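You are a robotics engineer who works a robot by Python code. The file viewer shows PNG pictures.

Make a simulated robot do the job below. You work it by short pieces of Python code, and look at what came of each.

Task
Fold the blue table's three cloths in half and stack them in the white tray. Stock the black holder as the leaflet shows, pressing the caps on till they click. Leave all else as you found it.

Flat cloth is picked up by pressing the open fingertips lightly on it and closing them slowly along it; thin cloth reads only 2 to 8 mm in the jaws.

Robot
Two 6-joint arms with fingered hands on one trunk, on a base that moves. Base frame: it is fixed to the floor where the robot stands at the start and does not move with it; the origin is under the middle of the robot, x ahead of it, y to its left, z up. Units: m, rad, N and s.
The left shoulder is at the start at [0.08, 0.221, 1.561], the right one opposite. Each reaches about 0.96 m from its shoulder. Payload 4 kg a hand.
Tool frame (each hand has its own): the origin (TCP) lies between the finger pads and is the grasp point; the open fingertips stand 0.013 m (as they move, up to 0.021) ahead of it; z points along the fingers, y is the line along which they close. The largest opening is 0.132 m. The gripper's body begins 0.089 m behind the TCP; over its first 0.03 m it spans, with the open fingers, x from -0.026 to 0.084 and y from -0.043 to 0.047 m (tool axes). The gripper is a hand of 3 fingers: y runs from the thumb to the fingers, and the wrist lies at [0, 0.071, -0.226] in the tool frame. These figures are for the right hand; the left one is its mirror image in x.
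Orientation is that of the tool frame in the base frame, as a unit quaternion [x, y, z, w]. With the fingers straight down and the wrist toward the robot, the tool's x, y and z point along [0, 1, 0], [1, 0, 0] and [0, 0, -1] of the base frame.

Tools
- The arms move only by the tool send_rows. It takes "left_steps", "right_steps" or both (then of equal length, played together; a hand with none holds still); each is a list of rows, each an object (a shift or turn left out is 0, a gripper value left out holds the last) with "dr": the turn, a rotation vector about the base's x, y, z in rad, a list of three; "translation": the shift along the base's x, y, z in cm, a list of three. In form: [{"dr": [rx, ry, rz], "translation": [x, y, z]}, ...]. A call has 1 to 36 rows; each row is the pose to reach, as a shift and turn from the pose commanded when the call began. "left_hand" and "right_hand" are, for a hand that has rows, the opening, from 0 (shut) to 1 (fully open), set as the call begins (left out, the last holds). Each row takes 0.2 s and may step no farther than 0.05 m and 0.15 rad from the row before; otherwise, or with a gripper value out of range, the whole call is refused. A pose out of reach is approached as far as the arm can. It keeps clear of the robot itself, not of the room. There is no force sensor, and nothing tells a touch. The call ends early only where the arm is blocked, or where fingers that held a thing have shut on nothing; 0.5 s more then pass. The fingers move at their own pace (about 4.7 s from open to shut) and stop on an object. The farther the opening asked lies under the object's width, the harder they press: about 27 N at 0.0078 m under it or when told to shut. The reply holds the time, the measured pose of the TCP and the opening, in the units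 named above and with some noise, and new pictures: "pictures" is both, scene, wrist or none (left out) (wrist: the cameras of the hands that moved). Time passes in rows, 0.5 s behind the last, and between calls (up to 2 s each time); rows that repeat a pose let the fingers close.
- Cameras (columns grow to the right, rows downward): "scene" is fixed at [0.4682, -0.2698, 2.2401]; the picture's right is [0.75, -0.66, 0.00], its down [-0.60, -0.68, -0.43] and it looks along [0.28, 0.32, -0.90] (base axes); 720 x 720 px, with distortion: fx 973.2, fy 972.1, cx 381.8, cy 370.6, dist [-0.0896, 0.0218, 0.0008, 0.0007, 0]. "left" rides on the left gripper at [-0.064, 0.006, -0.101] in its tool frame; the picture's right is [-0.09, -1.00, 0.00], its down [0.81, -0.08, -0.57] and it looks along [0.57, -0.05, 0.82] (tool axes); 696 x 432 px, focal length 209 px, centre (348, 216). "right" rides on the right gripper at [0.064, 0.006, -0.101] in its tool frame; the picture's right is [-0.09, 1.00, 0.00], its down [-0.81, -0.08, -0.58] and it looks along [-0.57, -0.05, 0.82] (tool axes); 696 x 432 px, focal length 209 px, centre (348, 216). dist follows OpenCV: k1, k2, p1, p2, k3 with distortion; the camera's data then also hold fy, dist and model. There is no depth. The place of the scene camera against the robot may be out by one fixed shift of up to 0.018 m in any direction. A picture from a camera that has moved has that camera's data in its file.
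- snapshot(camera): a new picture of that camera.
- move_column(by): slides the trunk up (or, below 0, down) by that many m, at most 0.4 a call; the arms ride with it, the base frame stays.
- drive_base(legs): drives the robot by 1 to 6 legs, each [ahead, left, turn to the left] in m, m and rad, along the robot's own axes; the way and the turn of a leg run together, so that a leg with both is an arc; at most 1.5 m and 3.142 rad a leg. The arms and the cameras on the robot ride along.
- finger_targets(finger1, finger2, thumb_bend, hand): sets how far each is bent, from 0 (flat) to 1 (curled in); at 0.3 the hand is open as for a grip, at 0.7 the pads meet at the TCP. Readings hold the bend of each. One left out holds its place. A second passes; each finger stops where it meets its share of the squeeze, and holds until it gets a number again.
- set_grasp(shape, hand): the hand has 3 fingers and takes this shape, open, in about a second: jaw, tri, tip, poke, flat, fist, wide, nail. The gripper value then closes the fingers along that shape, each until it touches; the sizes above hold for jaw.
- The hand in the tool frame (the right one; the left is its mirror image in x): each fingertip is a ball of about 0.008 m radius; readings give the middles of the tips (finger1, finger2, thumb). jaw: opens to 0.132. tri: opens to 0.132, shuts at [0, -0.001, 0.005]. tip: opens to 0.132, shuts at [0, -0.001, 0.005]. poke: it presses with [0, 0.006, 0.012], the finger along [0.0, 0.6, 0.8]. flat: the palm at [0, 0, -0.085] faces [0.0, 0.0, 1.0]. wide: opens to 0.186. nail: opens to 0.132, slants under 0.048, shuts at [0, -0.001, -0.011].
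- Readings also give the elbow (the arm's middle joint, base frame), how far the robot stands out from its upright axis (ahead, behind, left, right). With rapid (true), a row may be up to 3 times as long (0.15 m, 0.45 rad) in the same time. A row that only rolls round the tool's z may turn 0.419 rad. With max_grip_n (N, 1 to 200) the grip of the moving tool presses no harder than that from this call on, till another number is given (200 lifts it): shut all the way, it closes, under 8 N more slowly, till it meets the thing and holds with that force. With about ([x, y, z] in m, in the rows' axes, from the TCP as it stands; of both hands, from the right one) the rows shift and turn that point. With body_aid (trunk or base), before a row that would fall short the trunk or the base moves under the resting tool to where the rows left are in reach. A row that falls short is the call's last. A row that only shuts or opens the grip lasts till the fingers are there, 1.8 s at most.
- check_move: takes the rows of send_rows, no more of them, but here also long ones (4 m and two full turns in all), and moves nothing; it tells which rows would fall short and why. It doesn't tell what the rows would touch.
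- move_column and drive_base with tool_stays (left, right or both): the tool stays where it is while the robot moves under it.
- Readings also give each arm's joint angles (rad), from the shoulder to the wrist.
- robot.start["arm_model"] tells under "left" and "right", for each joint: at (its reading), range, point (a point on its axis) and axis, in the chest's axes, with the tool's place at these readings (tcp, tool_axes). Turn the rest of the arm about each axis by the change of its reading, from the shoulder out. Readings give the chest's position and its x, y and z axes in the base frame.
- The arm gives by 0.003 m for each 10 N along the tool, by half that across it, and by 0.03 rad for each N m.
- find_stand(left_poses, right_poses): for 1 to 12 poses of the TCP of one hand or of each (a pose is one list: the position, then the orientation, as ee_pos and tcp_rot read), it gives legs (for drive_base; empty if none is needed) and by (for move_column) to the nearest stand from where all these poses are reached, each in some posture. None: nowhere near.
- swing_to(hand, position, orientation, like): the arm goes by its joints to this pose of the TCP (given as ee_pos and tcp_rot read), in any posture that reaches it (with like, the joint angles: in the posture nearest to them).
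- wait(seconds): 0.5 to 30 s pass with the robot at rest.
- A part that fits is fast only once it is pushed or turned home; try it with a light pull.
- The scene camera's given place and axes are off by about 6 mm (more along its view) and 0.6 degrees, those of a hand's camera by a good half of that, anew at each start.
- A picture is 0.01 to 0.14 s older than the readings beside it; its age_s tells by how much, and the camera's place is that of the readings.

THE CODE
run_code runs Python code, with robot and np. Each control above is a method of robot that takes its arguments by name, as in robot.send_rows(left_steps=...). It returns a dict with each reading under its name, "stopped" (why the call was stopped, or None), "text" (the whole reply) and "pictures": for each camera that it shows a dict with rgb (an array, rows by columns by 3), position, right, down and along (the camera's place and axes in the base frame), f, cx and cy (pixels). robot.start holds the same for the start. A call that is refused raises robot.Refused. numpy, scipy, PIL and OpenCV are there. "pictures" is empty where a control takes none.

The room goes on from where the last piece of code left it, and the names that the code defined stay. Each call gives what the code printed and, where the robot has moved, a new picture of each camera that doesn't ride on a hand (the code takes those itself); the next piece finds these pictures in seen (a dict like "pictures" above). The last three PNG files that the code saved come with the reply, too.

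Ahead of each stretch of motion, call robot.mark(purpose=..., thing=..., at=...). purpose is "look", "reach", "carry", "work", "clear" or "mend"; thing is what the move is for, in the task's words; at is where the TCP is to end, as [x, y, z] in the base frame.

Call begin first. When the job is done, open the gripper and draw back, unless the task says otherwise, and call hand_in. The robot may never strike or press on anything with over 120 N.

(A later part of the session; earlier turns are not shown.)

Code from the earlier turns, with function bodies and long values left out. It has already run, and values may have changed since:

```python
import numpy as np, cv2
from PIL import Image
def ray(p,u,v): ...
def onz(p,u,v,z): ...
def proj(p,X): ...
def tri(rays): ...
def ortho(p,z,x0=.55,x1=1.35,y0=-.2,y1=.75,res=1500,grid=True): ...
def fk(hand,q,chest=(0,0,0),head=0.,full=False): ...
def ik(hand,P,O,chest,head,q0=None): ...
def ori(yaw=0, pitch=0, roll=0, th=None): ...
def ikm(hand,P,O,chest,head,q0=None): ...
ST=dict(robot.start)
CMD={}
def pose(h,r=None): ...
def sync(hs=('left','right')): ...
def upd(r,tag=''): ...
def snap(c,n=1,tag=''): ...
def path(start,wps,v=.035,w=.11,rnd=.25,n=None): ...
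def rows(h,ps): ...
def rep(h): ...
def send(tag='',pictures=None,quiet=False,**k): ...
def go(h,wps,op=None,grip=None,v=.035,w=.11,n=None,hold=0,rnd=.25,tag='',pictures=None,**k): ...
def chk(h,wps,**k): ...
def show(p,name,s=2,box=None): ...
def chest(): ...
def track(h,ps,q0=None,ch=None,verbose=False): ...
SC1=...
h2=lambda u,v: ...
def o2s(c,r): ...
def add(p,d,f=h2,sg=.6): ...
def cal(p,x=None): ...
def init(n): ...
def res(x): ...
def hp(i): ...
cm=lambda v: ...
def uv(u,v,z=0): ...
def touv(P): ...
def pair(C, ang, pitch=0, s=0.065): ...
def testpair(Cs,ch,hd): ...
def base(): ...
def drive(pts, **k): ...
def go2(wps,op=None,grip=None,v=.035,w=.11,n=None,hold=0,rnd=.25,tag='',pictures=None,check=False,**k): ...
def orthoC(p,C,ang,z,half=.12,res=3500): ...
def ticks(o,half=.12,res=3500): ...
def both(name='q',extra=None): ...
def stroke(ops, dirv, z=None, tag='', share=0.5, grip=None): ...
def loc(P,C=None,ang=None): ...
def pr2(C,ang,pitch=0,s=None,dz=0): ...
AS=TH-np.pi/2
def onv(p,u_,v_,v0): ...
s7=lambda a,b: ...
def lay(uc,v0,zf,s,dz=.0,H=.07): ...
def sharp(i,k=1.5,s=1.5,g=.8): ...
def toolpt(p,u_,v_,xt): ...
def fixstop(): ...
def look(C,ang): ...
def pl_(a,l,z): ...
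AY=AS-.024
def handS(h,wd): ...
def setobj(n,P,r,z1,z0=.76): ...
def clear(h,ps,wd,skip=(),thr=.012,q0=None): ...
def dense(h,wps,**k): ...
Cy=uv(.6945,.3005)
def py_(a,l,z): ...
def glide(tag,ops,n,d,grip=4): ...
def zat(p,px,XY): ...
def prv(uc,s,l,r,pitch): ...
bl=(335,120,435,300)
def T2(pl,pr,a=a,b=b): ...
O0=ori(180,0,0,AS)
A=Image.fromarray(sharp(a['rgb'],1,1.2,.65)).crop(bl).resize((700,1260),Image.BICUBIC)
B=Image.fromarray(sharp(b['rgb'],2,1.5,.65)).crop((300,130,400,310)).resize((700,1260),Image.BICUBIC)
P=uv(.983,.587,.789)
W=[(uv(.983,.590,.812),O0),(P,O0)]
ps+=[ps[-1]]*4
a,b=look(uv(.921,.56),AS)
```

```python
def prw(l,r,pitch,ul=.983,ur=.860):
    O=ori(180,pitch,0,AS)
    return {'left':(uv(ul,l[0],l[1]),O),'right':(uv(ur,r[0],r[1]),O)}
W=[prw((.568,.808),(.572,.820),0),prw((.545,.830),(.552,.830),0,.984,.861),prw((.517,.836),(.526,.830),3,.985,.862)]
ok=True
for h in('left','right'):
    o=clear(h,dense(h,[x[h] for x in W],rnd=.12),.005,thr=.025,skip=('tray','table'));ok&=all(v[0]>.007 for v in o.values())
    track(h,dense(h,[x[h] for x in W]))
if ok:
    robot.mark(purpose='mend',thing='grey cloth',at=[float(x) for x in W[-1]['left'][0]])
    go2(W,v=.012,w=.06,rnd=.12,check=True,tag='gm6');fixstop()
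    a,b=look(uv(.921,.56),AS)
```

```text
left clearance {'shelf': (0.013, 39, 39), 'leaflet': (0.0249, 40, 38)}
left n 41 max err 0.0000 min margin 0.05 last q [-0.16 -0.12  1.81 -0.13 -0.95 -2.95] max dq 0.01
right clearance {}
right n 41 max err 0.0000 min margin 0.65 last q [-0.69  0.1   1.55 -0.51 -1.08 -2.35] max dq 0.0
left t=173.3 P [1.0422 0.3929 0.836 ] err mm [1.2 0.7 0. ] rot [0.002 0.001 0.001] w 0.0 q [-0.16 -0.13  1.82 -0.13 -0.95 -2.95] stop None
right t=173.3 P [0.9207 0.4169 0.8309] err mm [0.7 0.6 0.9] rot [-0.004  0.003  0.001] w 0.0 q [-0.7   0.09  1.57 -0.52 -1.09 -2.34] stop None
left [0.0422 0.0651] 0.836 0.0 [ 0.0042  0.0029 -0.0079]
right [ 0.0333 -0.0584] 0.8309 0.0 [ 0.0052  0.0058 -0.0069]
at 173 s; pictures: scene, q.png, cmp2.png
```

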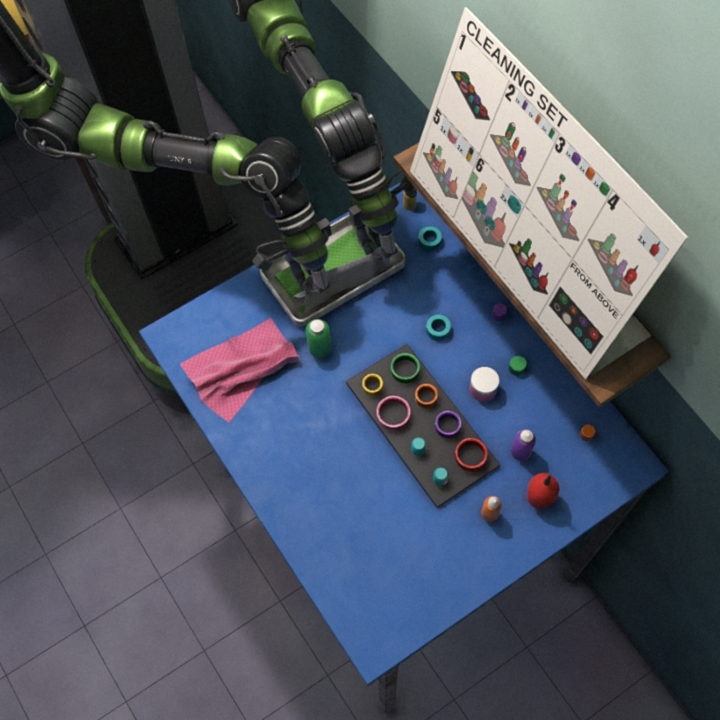

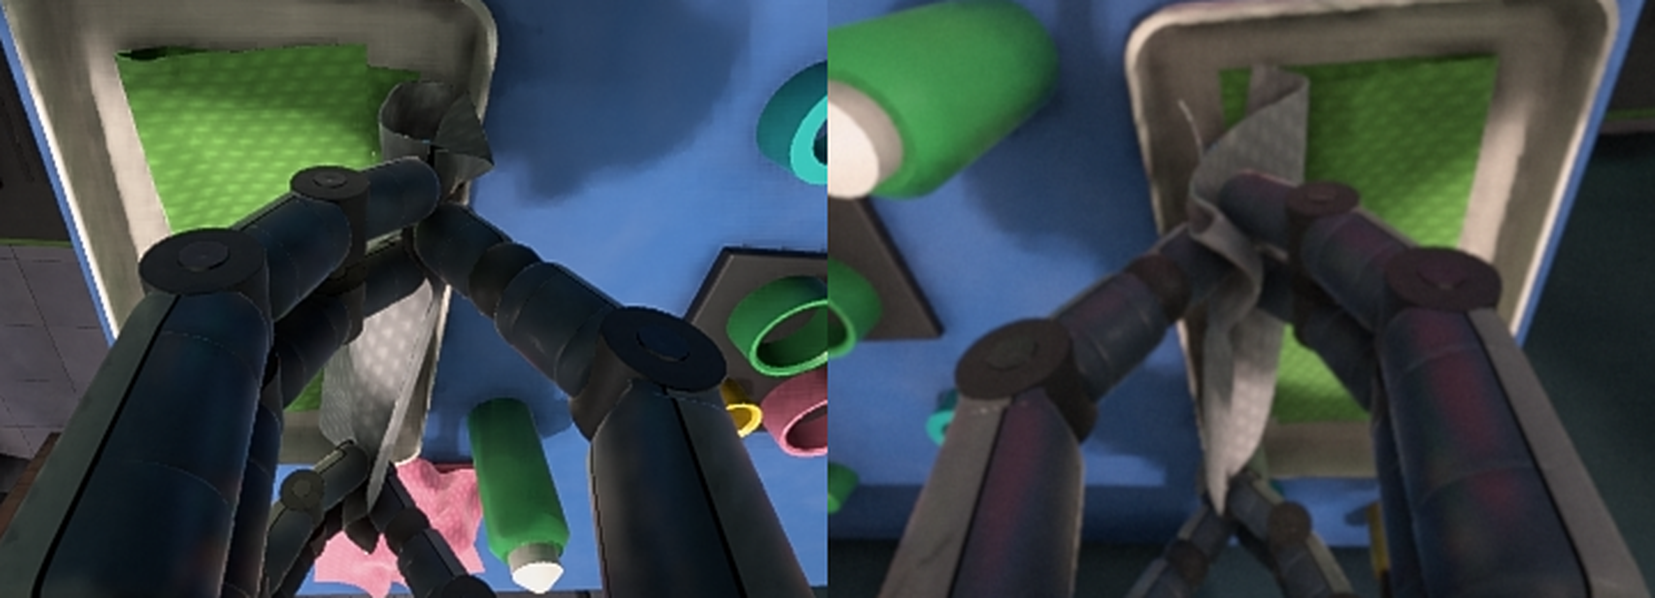

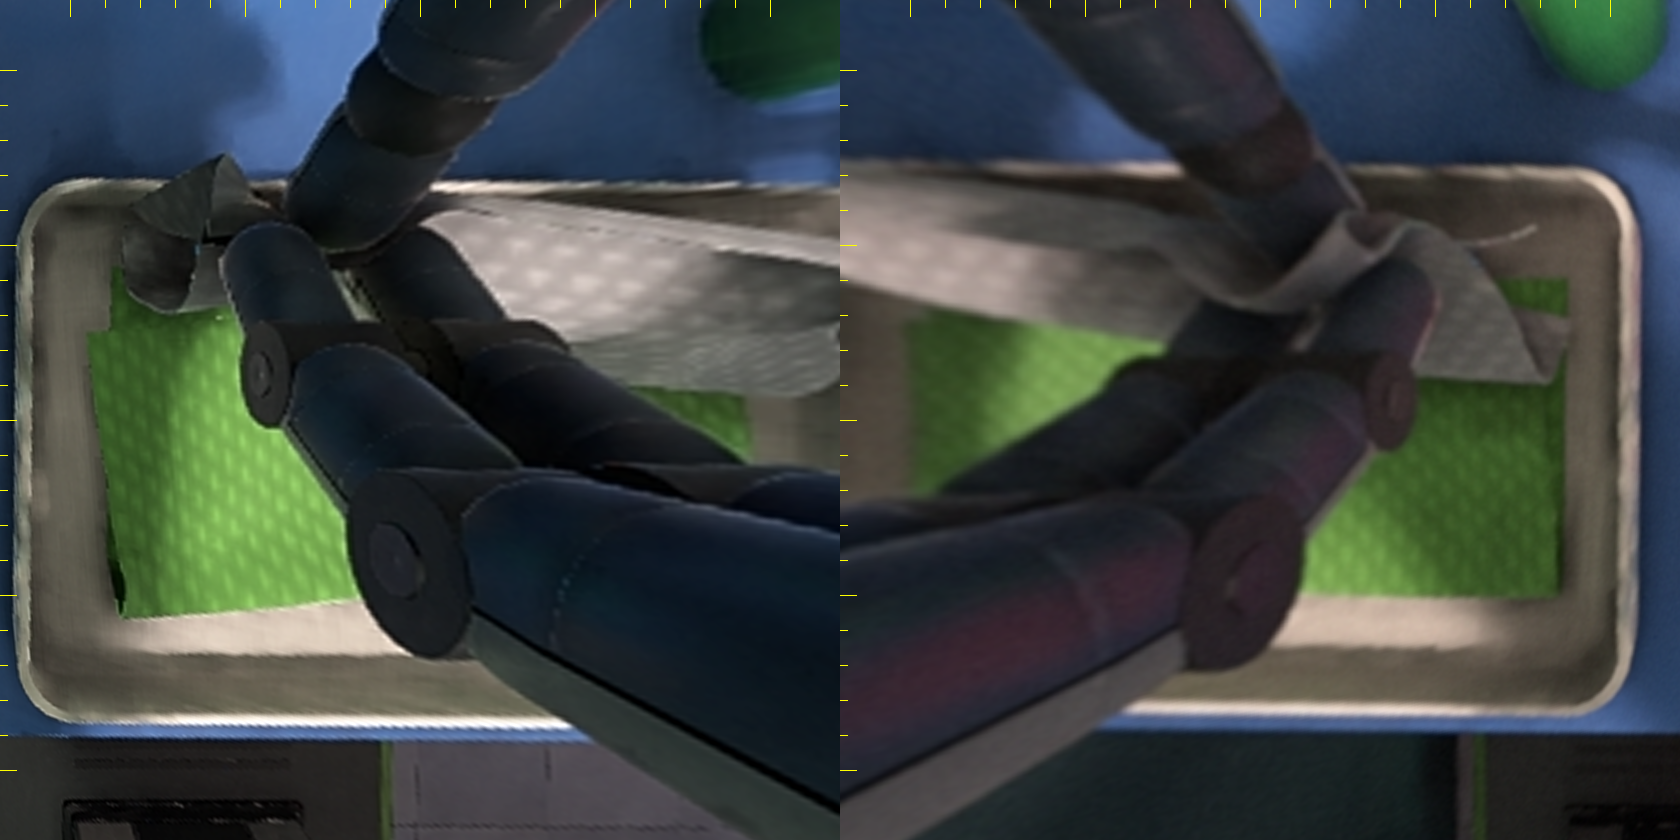

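```python
a=snap('left',8);b=snap('right',12);sc=snap('scene',8);L41,R41=a,b
A=Image.fromarray(sharp(a['rgb'],1,1.2,.6)).crop((310,115,410,335)).resize((600,1320),Image.BICUBIC)
B=Image.fromarray(sharp(b['rgb'],2,1.5,.6)).crop((300,115,400,335)).resize((600,1320),Image.BICUBIC)
Image.fromarray(np.hstack([np.array(A),np.array(B)])).save('z.png')
show(sharp(sc['rgb'],1,1.2,.6),'s',8,(280,225,415,335))
Image.fromarray(ticks(orthoC(cal(SC1),Cy,AY,.762))).save('o.png')
```

```text
at 173 s; pictures: z.png, s.png, o.png
```

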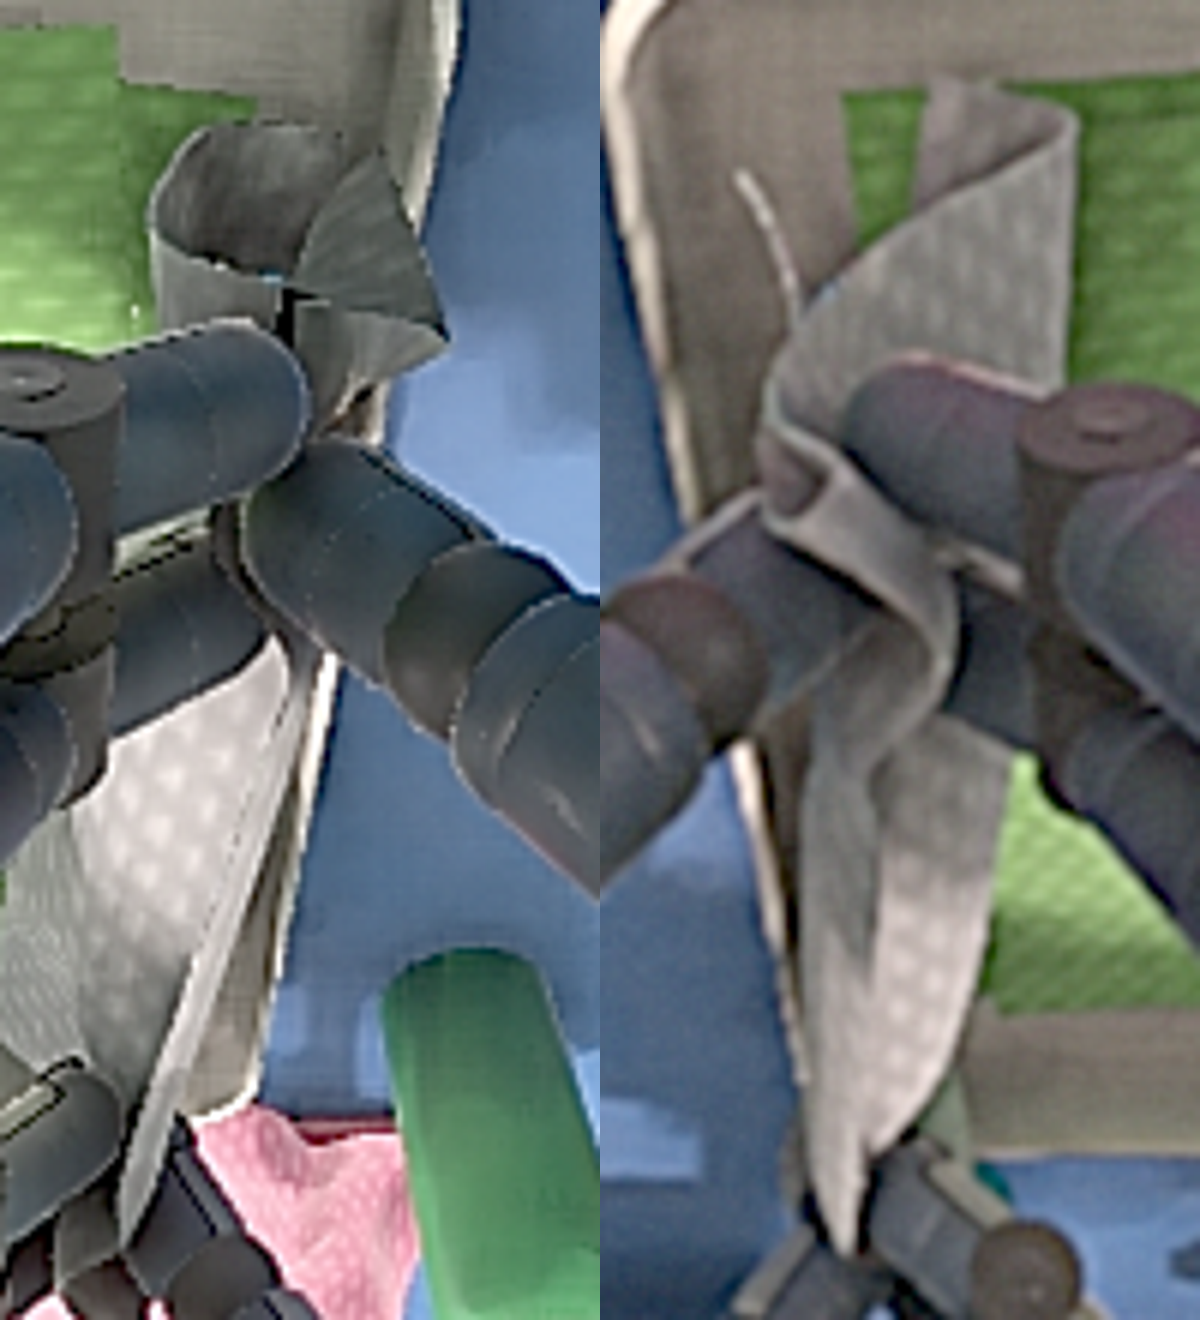

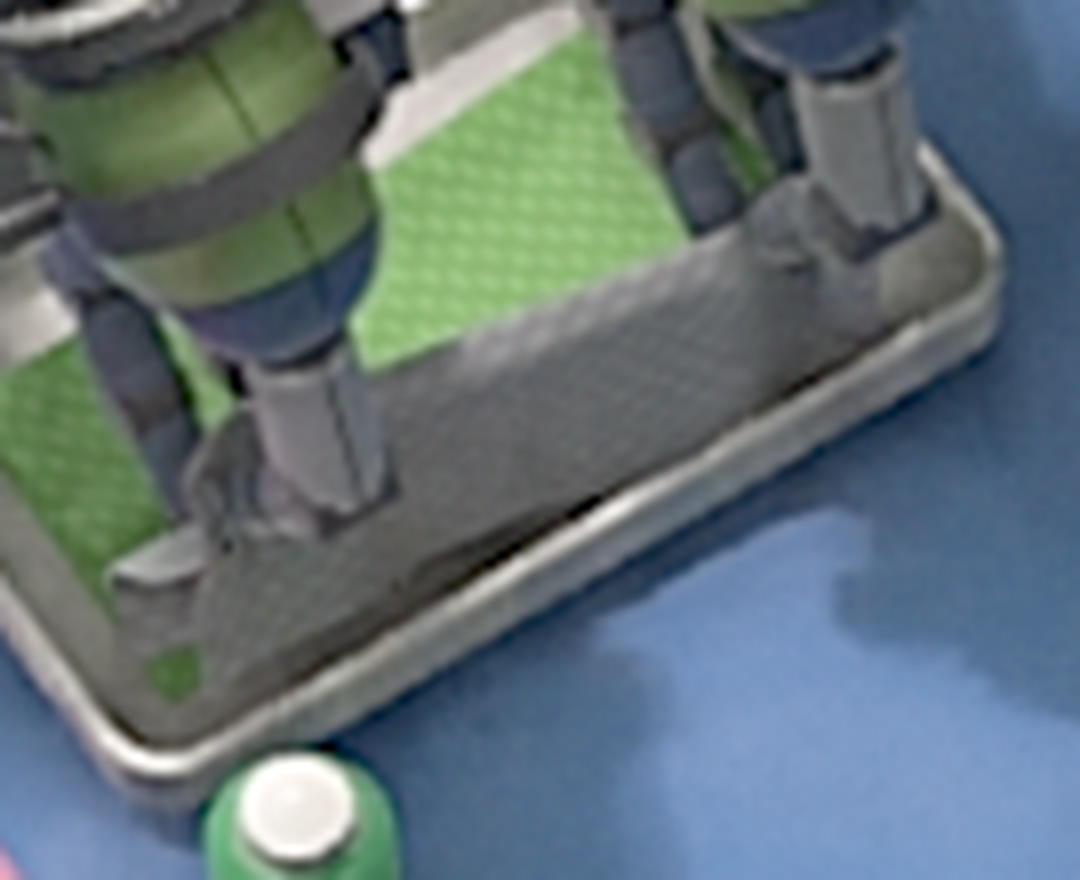

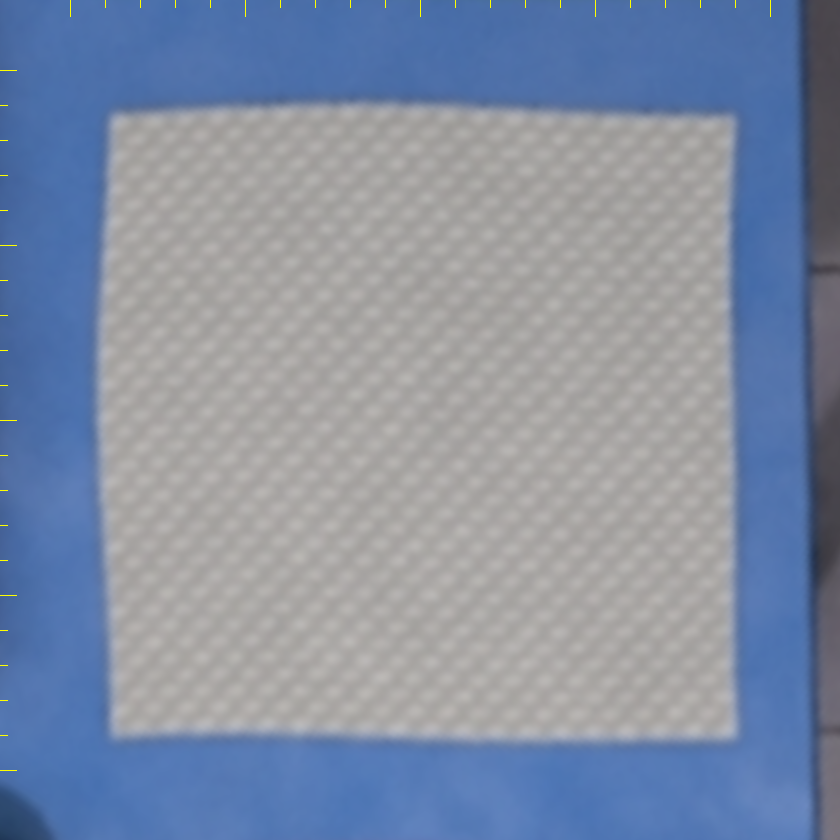

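```python
def T3(*v):
    X,e=tri([ray(cal(p),o[0]+px[0]/s-.5,o[1]+px[1]/s-.5) for p,o,s,px in v]);return touv(X),round(X[2],4),np.round(e,4)
print('R far corner',T3((b,(300,115),6,(138,175)),(sc,(280,225),8,(205,690))))
print('R near corner',T3((b,(300,115),6,(333,78)),(sc,(280,225),8,(130,655))))
print('R C',T3((b,(300,115),6,(478,118)),(sc,(280,225),8,(108,578))))
print('L far corner',T3((a,(310,115),6,(380,152)),(sc,(280,225),8,(878,335))))
for z in(.765,.775,.785,.795): print(z,touv(onz(cal(a),310+380/6-.5,115+152/6-.5,z)),touv(onz(cal(a),310+345/6-.5,115+130/6-.5,z)),touv(onz(cal(a),310+447/6-.5,115+340/6-.5,z+.03)))
```

```text
R far corner (array([0.8352, 0.5091]), np.float64(0.7868), array([0.0007, 0.0007]))
R near corner (array([0.8295, 0.5318]), np.float64(0.7732), array([0.0006, 0.0006]))
R C (array([0.8349, 0.5489]), np.float64(0.7759), array([0.0005, 0.0005]))
L far corner (array([1.0049, 0.5029]), np.float64(0.7758), array([0.0025, 0.0025]))
0.765 [1.004  0.4991] [1.0065 0.5042] [0.9905 0.4933]
0.775 [1.0066 0.5011] [1.0089 0.5059] [0.9946 0.4961]
0.785 [1.0092 0.5031] [1.0114 0.5076] [0.9987 0.4989]
0.795 [1.0118 0.5051] [1.0139 0.5093] [1.0028 0.5017]
at 173 s; pictures: none, as the robot has not moved
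```

```python
def prx(l,r):
    return {'left':(uv(l[0],l[1],l[2]),ori(180,l[3],0,AS)),'right':(uv(r[0],r[1],r[2]),ori(180,r[3],0,AS))}
W1=[prx((.985,.517,.838,3),(.862,.522,.862,3))]
W2=[prx((.985,.518,.835,3),(.862,.524,.846,3)),prx((.985,.521,.829,3),(.861,.531,.820,0)),prx((.985,.538,.816,2),(.861,.541,.808,-3)),prx((.985,.551,.802,1),(.861,.551,.798,-6)),prx((.985,.558,.790,0),(.861,.557,.789,-10))]
ok=True
for h in('left','right'):
    o=clear(h,dense(h,[x[h] for x in W1+W2],rnd=.05),.005,thr=.025,skip=('tray','table'));ok&=all(v[0]>.007 for v in o.values())
    track(h,dense(h,[x[h] for x in W1+W2],rnd=.05))
if ok:
    robot.mark(purpose='mend',thing='grey cloth',at=[float(x) for x in W2[-1]['left'][0]])
    ps={}
    for h in('left','right'):
        p1=path(CMD[h],[x[h] for x in W1],n=4);ps[h]=p1+[p1[-1]]+path(p1[-1],[x[h] for x in W2],v=.01,w=.06,rnd=.1,n=12)
    t=robot.check_move(left_steps=rows('left',ps['left']),right_steps=rows('right',ps['right']))['text'];print(t)
    if 'every row is in reach' in t:
        send('gm7',**ps);fixstop()
        a,b=look(uv(.921,.56),AS)
```

```text
left clearance {'shelf': (0.013, 0, 39), 'leaflet': (0.0249, 0, 38)}
left n 41 max err 0.0000 min margin 0.05 last q [-0.17 -0.19  1.75 -0.14 -0.88 -2.92] max dq 0.0
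right clearance {}
right n 41 max err 0.0000 min margin 0.59 last q [-0.65  0.15  1.4  -0.34 -1.15 -2.41] max dq 0.01
every row is in reach
left fingertips at the last pose, as now bent (base frame): [[1.06, 0.436, 0.784], [1.036, 0.439, 0.783], [1.046, 0.426, 0.785]]
right fingertips at the last pose, as now bent (base frame): [[0.912, 0.455, 0.785], [0.936, 0.454, 0.784], [0.923, 0.442, 0.784]]
left t=177.3 P [1.0471 0.4336 0.7908] err mm [1.1 0.7 0.8] rot [-0.002  0.     0.001] w 0.0 q [-0.17 -0.2   1.77 -0.14 -0.88 -2.92] stop None
right t=177.3 P [0.9236 0.4481 0.79  ] err mm [0.8 0.9 1. ] rot [0.002 0.    0.002] w 0.0 q [-0.66  0.14  1.42 -0.34 -1.16 -2.41] stop None
left [0.0012 0.065 ] 0.7908 0.0 [ 0.0042  0.0029 -0.0079]
right [ 0.002  -0.0594] 0.79 0.0 [ 0.0052  0.0058 -0.0069]
at 177 s; pictures: scene, q.png, cmp2.png
```

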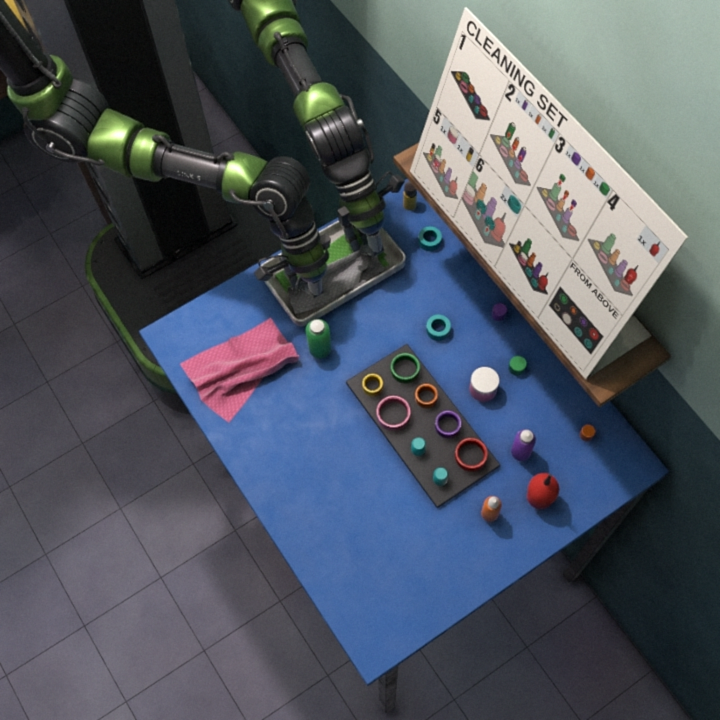

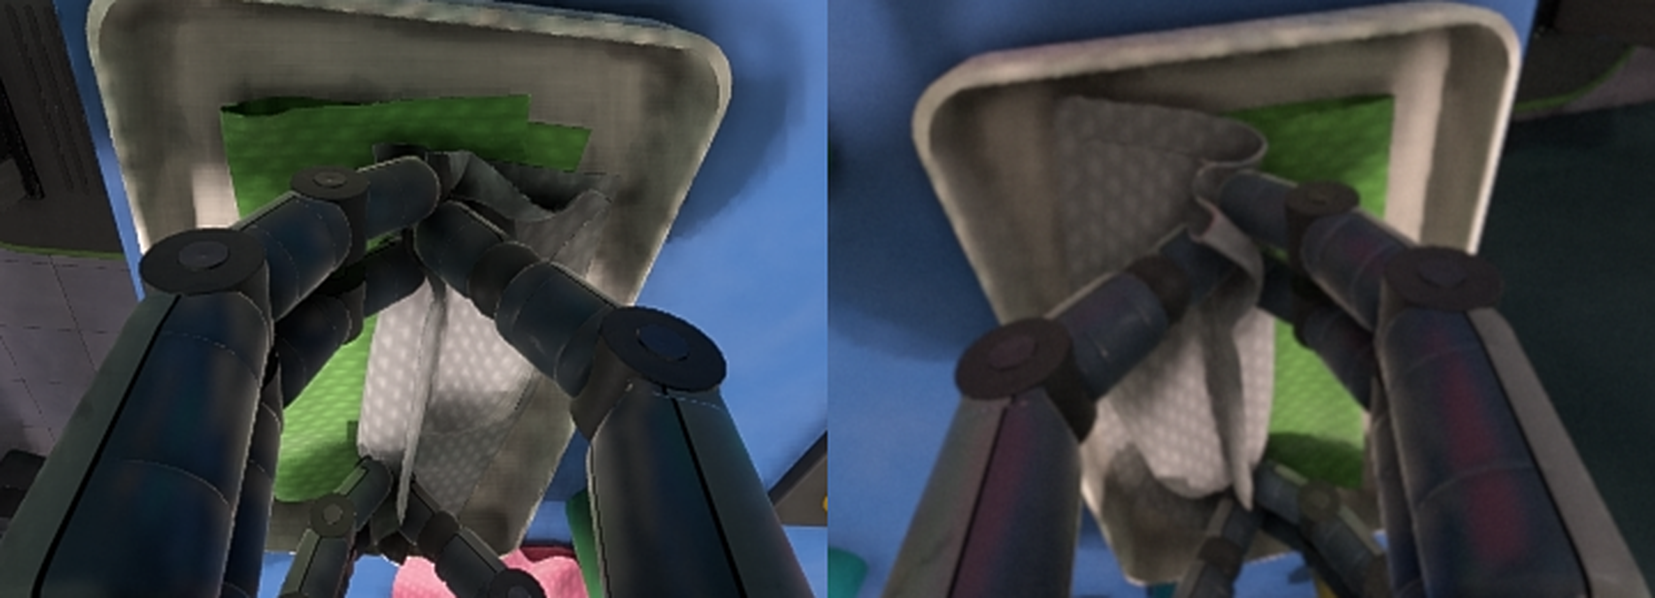

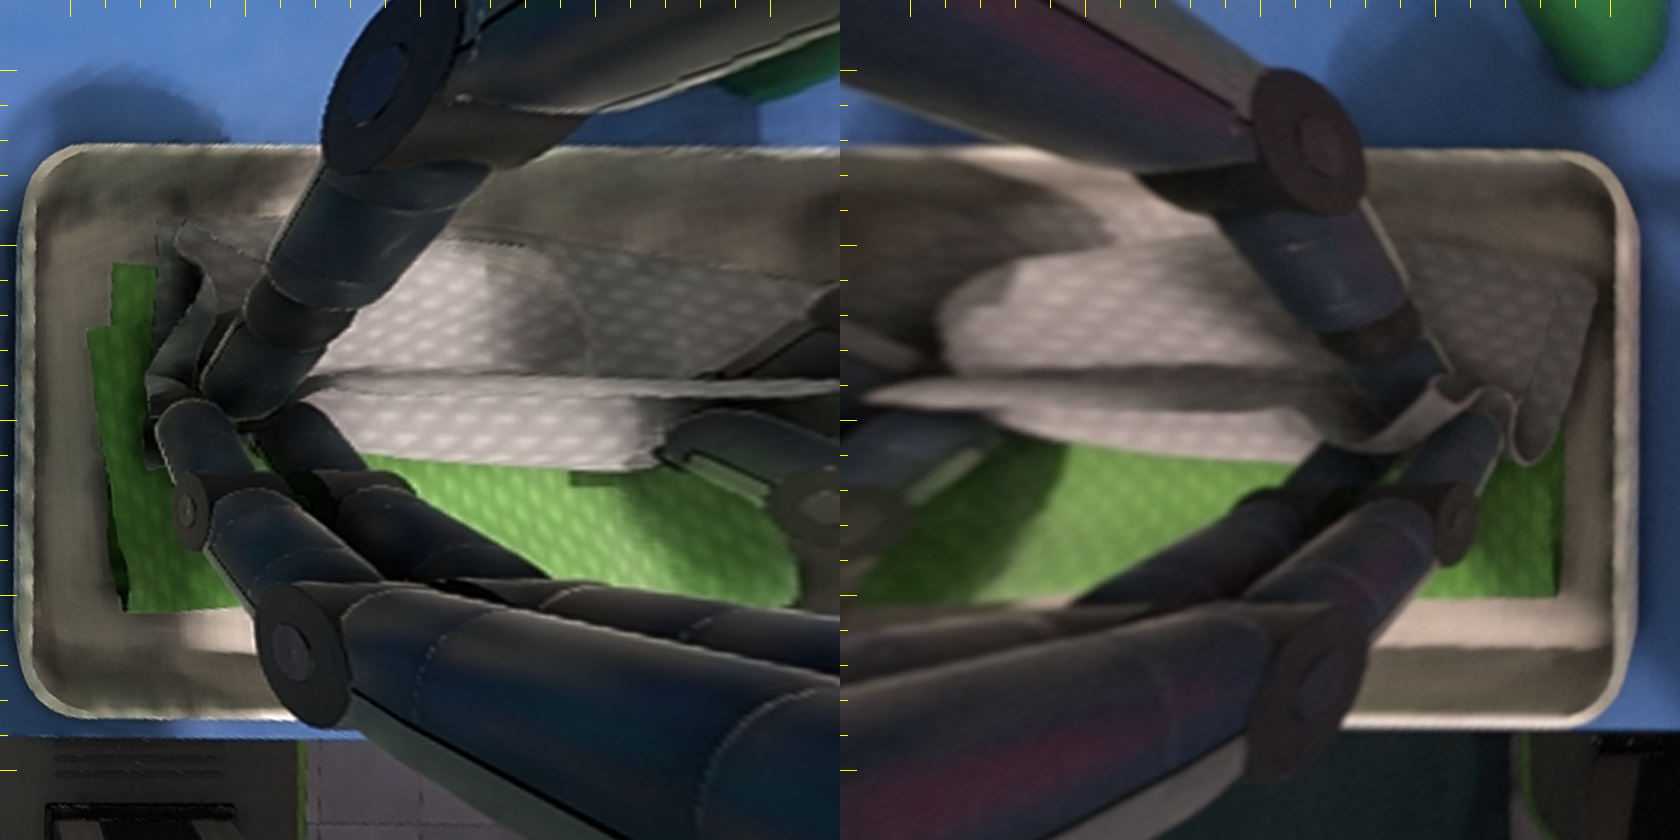

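```python
W=[prx((.985,.572,.789,0),(.861,.571,.790,-8))]
robot.mark(purpose='clear',thing='grey cloth',at=[float(x) for x in W[-1]['left'][0]])
go2(W,n=5,hold=1,op=.024/.132,grip=200,tag='gm8');fixstop()
a,b=look(uv(.921,.56),AS)
```

```text
left t=178.9 P [1.0488 0.4475 0.7897] err mm [1.1 0.7 0.7] rot [-0.002  0.     0.001] w 0.0244 q [-0.18 -0.24  1.8  -0.15 -0.87 -2.91] stop None
right t=178.9 P [0.9251 0.4614 0.7906] err mm [0.5 0.4 0.6] rot [0.003 0.002 0.003] w 0.0244 q [-0.7   0.09  1.48 -0.38 -1.16 -2.37] stop None
left [-0.0128  0.065 ] 0.7897 0.0244 [ 0.02    0.0201 -0.0211]
right [-0.0114 -0.0595] 0.7906 0.0244 [ 0.0205  0.0199 -0.0209]
at 179 s; pictures: scene, q.png, cmp2.png
```

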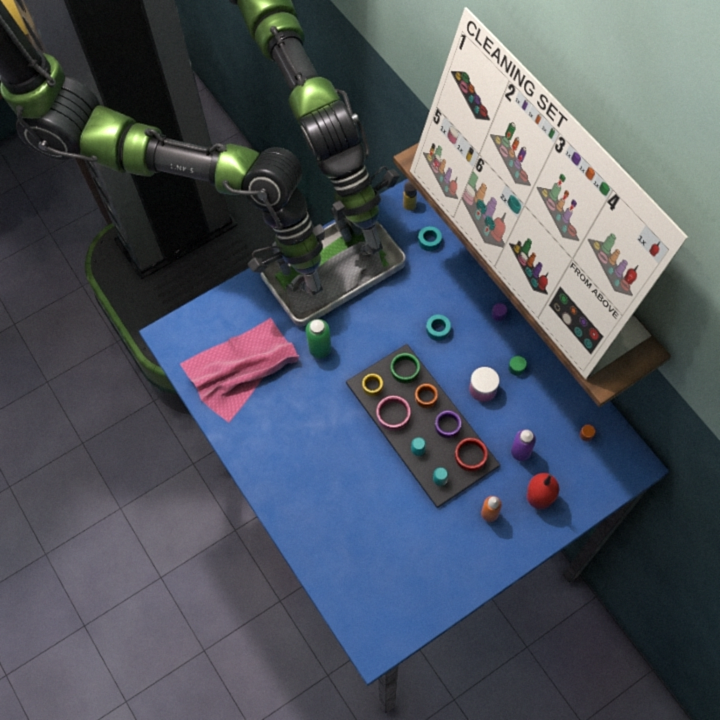

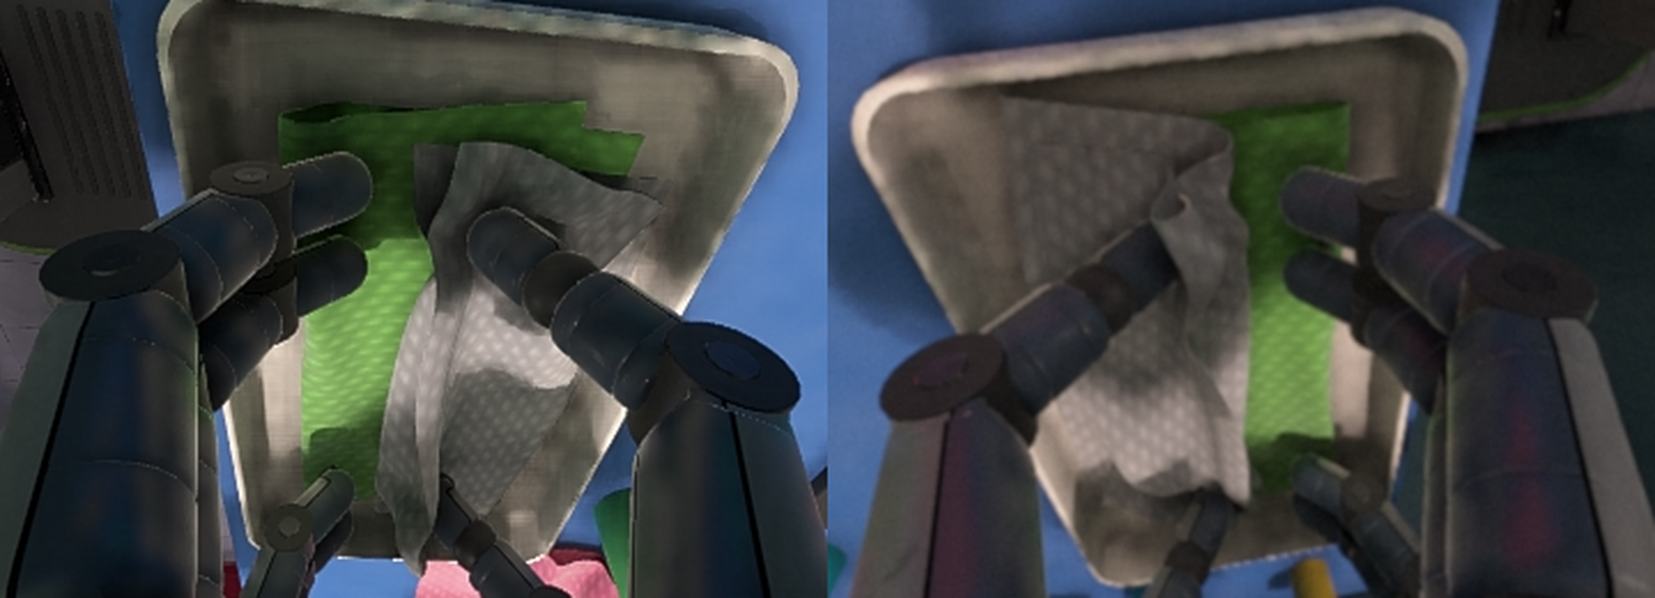

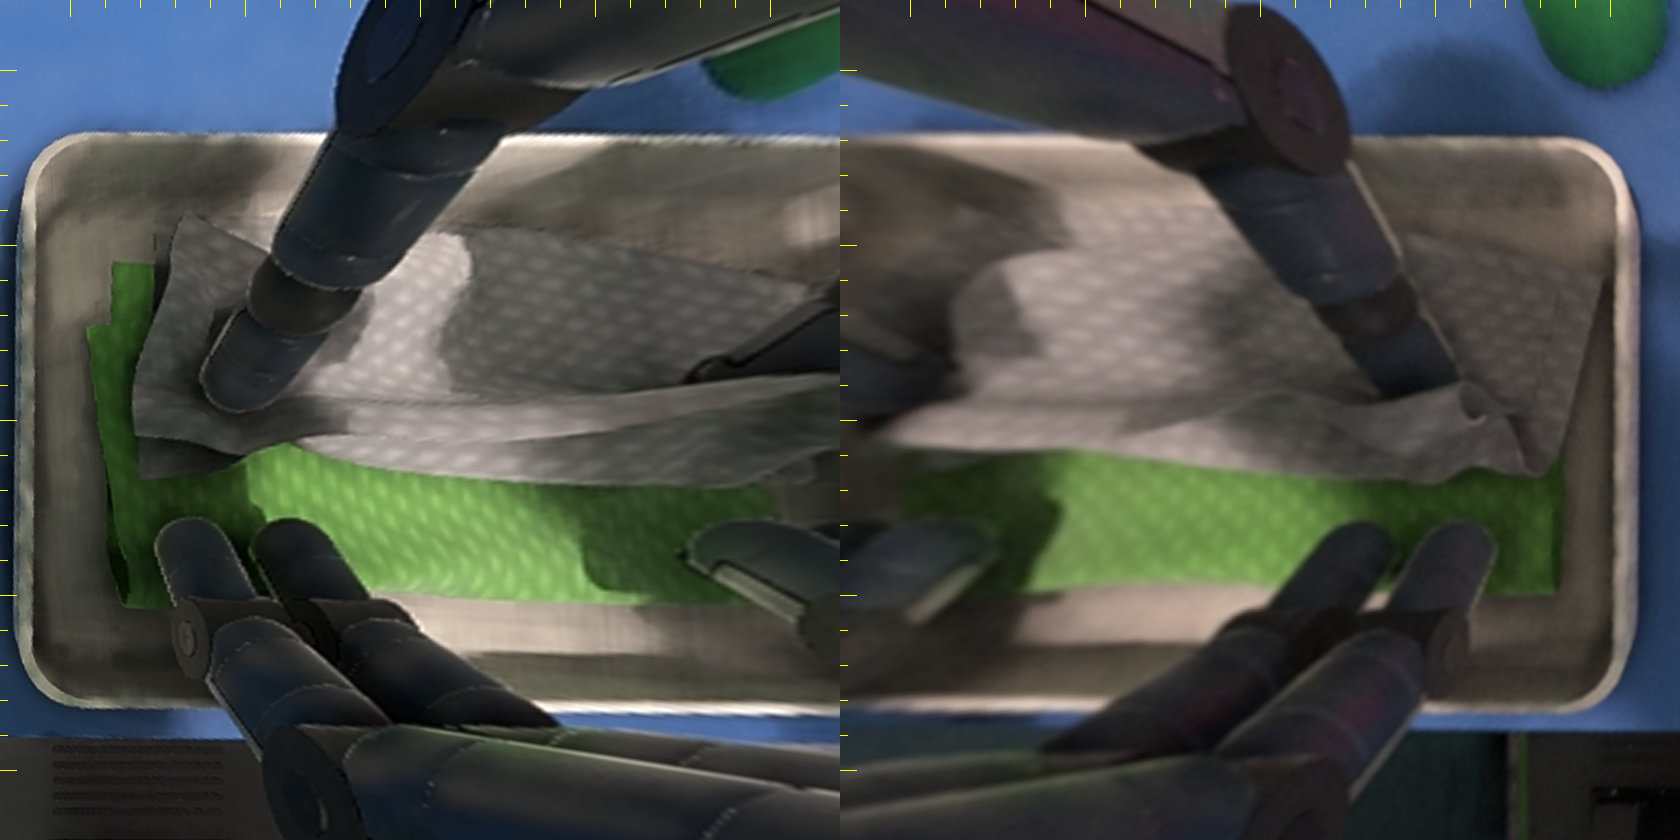

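```python
a=snap('left',8);b=snap('right',12);sc=snap('scene',8);L42,R42=a,b
ol=(320,145);orr=(285,135)
A=Image.fromarray(sharp(a['rgb'],1,1.2,.55)).crop((320,145,430,355)).resize((660,1260),Image.BICUBIC)
B=Image.fromarray(sharp(b['rgb'],2,1.5,.55)).crop((285,135,395,345)).resize((660,1260),Image.BICUBIC)
Image.fromarray(np.hstack([np.array(A),np.array(B)])).save('z.png')
show(sharp(sc['rgb'],1,1.2,.6),'s',8,(270,215,415,335))
```

```text
at 179 s; pictures: z.png, s.png
```

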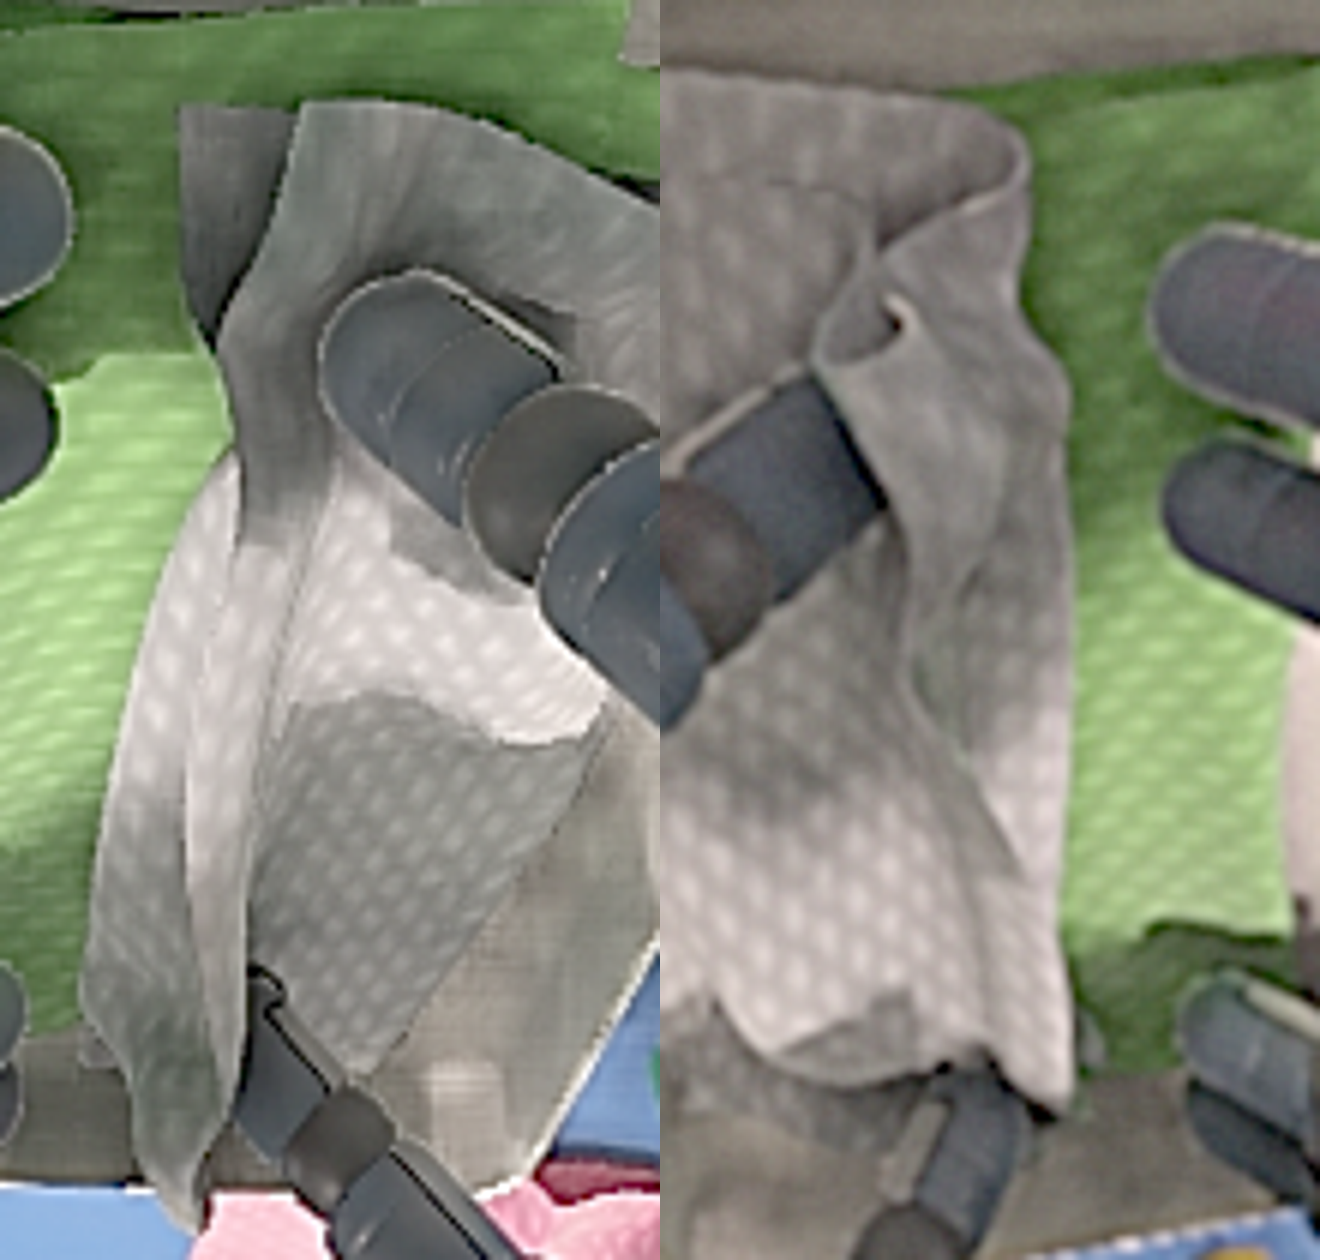

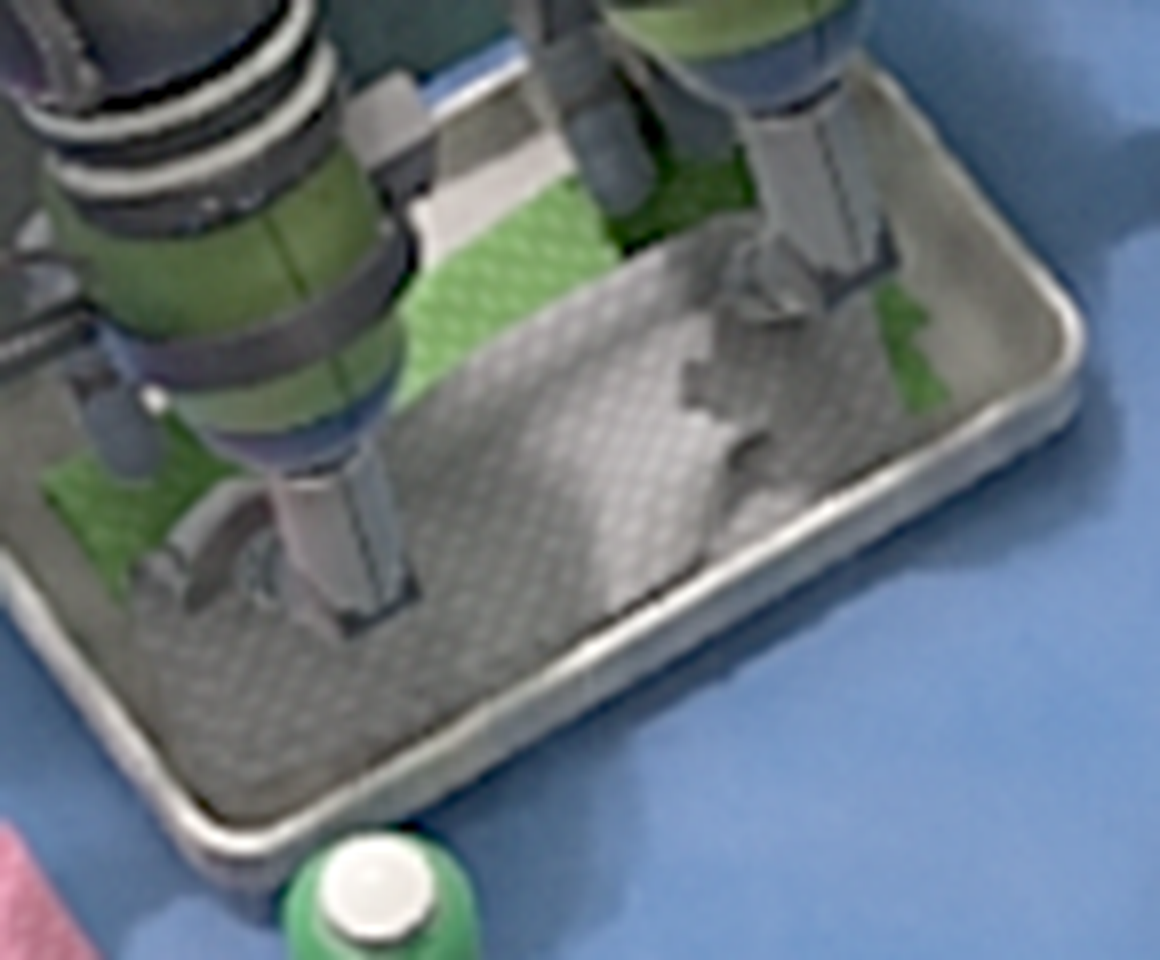

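```python
print('L crest',T3((a,ol,6,(303,103)),(b,orr,6,(405,1115))))
print('L F1',T3((a,ol,6,(180,103)),(b,orr,6,(438,1055))))
print('R crest',T3((a,ol,6,(195,1228)),(b,orr,6,(160,365))))
print('R F1',T3((a,ol,6,(80,1060)),(b,orr,6,(368,160))))
print('L top corner',T3((a,(170,100),2.3,(662,205)),(sc,(270,215),8,(925,425))))
# silhouettes of the crest: scene against hand cameras
def uvz(p,o,s,px,zs): return [touv(onz(cal(p),o[0]+px[0]/s-.5,o[1]+px[1]/s-.5,z)).round(3).tolist() for z in zs]
zs=(.775,.785,.795,.805)
for px in[(275,200),(222,340),(243,470),(225,600),(190,780)]: print('L',px,uvz(a,ol,6,px,zs))
for px in[(405,1000),(385,920),(330,830),(250,690),(240,530)]: print('R',px,uvz(b,orr,6,px,zs))
for px in[(745,212),(680,232),(560,295),(470,360),(400,415),(230,480),(170,530)]: print('S',px,uvz(sc,(270,215),8,px,zs))
```

```text
L crest (array([1.0074, 0.5655]), np.float64(0.7767), array([0.0008, 0.0008]))
L F1 (array([1.0037, 0.5748]), np.float64(0.7692), array([0.0026, 0.0026]))
R crest (array([0.8415, 0.5567]), np.float64(0.8045), array([0.003, 0.003]))
R F1 (array([0.8376, 0.5765]), np.float64(0.777), array([0.0019, 0.0019]))
L top corner (array([0.9952, 0.5082]), np.float64(0.7741), array([0.0014, 0.0014]))
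L (275, 200) [[0.997, 0.567], [1.001, 0.569], [1.006, 0.57], [1.01, 0.571]]
L (222, 340) [[0.98, 0.571], [0.986, 0.572], [0.992, 0.573], [0.998, 0.574]]
L (243, 470) [[0.963, 0.566], [0.97, 0.568], [0.978, 0.569], [0.985, 0.571]]
L (225, 600) [[0.943, 0.566], [0.952, 0.567], [0.961, 0.569], [0.97, 0.57]]
L (190, 780) [[0.909, 0.567], [0.921, 0.568], [0.933, 0.57], [0.945, 0.571]]
R (405, 1000) [[0.977, 0.567], [0.962, 0.567], [0.946, 0.567], [0.931, 0.566]]
R (385, 920) [[0.956, 0.566], [0.942, 0.566], [0.929, 0.566], [0.915, 0.565]]
R (330, 830) [[0.934, 0.56], [0.922, 0.56], [0.911, 0.561], [0.899, 0.561]]
R (250, 690) [[0.905, 0.553], [0.896, 0.554], [0.887, 0.555], [0.877, 0.556]]
R (240, 530) [[0.88, 0.556], [0.873, 0.556], [0.866, 0.557], [0.859, 0.557]]
S (745, 212) [[0.994, 0.574], [0.991, 0.568], [0.988, 0.563], [0.984, 0.558]]
S (680, 232) [[0.98, 0.578], [0.977, 0.572], [0.973, 0.567], [0.97, 0.562]]
S (560, 295) [[0.949, 0.579], [0.946, 0.574], [0.943, 0.568], [0.94, 0.563]]
S (470, 360) [[0.924, 0.577], [0.921, 0.571], [0.919, 0.566], [0.916, 0.561]]
S (400, 415) [[0.904, 0.574], [0.902, 0.568], [0.899, 0.563], [0.896, 0.558]]
S (230, 480) [[0.865, 0.581], [0.863, 0.576], [0.861, 0.57], [0.858, 0.565]]
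S (170, 530) [[0.848, 0.578], [0.846, 0.573], [0.844, 0.567], [0.841, 0.562]]
at 179 s; pictures: none, as the robot has not moved
```

```python
Om=ori(180,-2,0,AS)
W=[(uv(.862,.562,.799),ori(180,-5,0,AS)),(uv(.862,.552,.797),Om),(uv(.862,.552,.7805),Om)]
robot.mark(purpose='mend',thing='grey cloth',at=[float(x) for x in W[-1][0]])
go('right',W,n=9,rnd=.1,op=.008/.132,tag='gm9');fixstop();print(ST['right_fingertips'])
a,b=look(uv(.921,.56),AS)
```

```text
right t=181.3 P [0.9238 0.4425 0.7815] err mm [0.6 0.4 1. ] rot [-0.     0.008  0.003] w 0.0032 q [-0.71  0.09  1.44 -0.48 -1.05 -2.3 ] stop None
[[0.0119, 0.009, 0.0048], [-0.0117, 0.0079, 0.0048], [0.0003, -0.0082, 0.0032]]
left [-0.0128  0.065 ] 0.7896 0.0244 [ 0.02    0.0201 -0.0211]
right [ 0.0075 -0.0585] 0.7815 0.0032 [ 0.009   0.0079 -0.0082]
at 182 s; pictures: scene, q.png, cmp2.png
```

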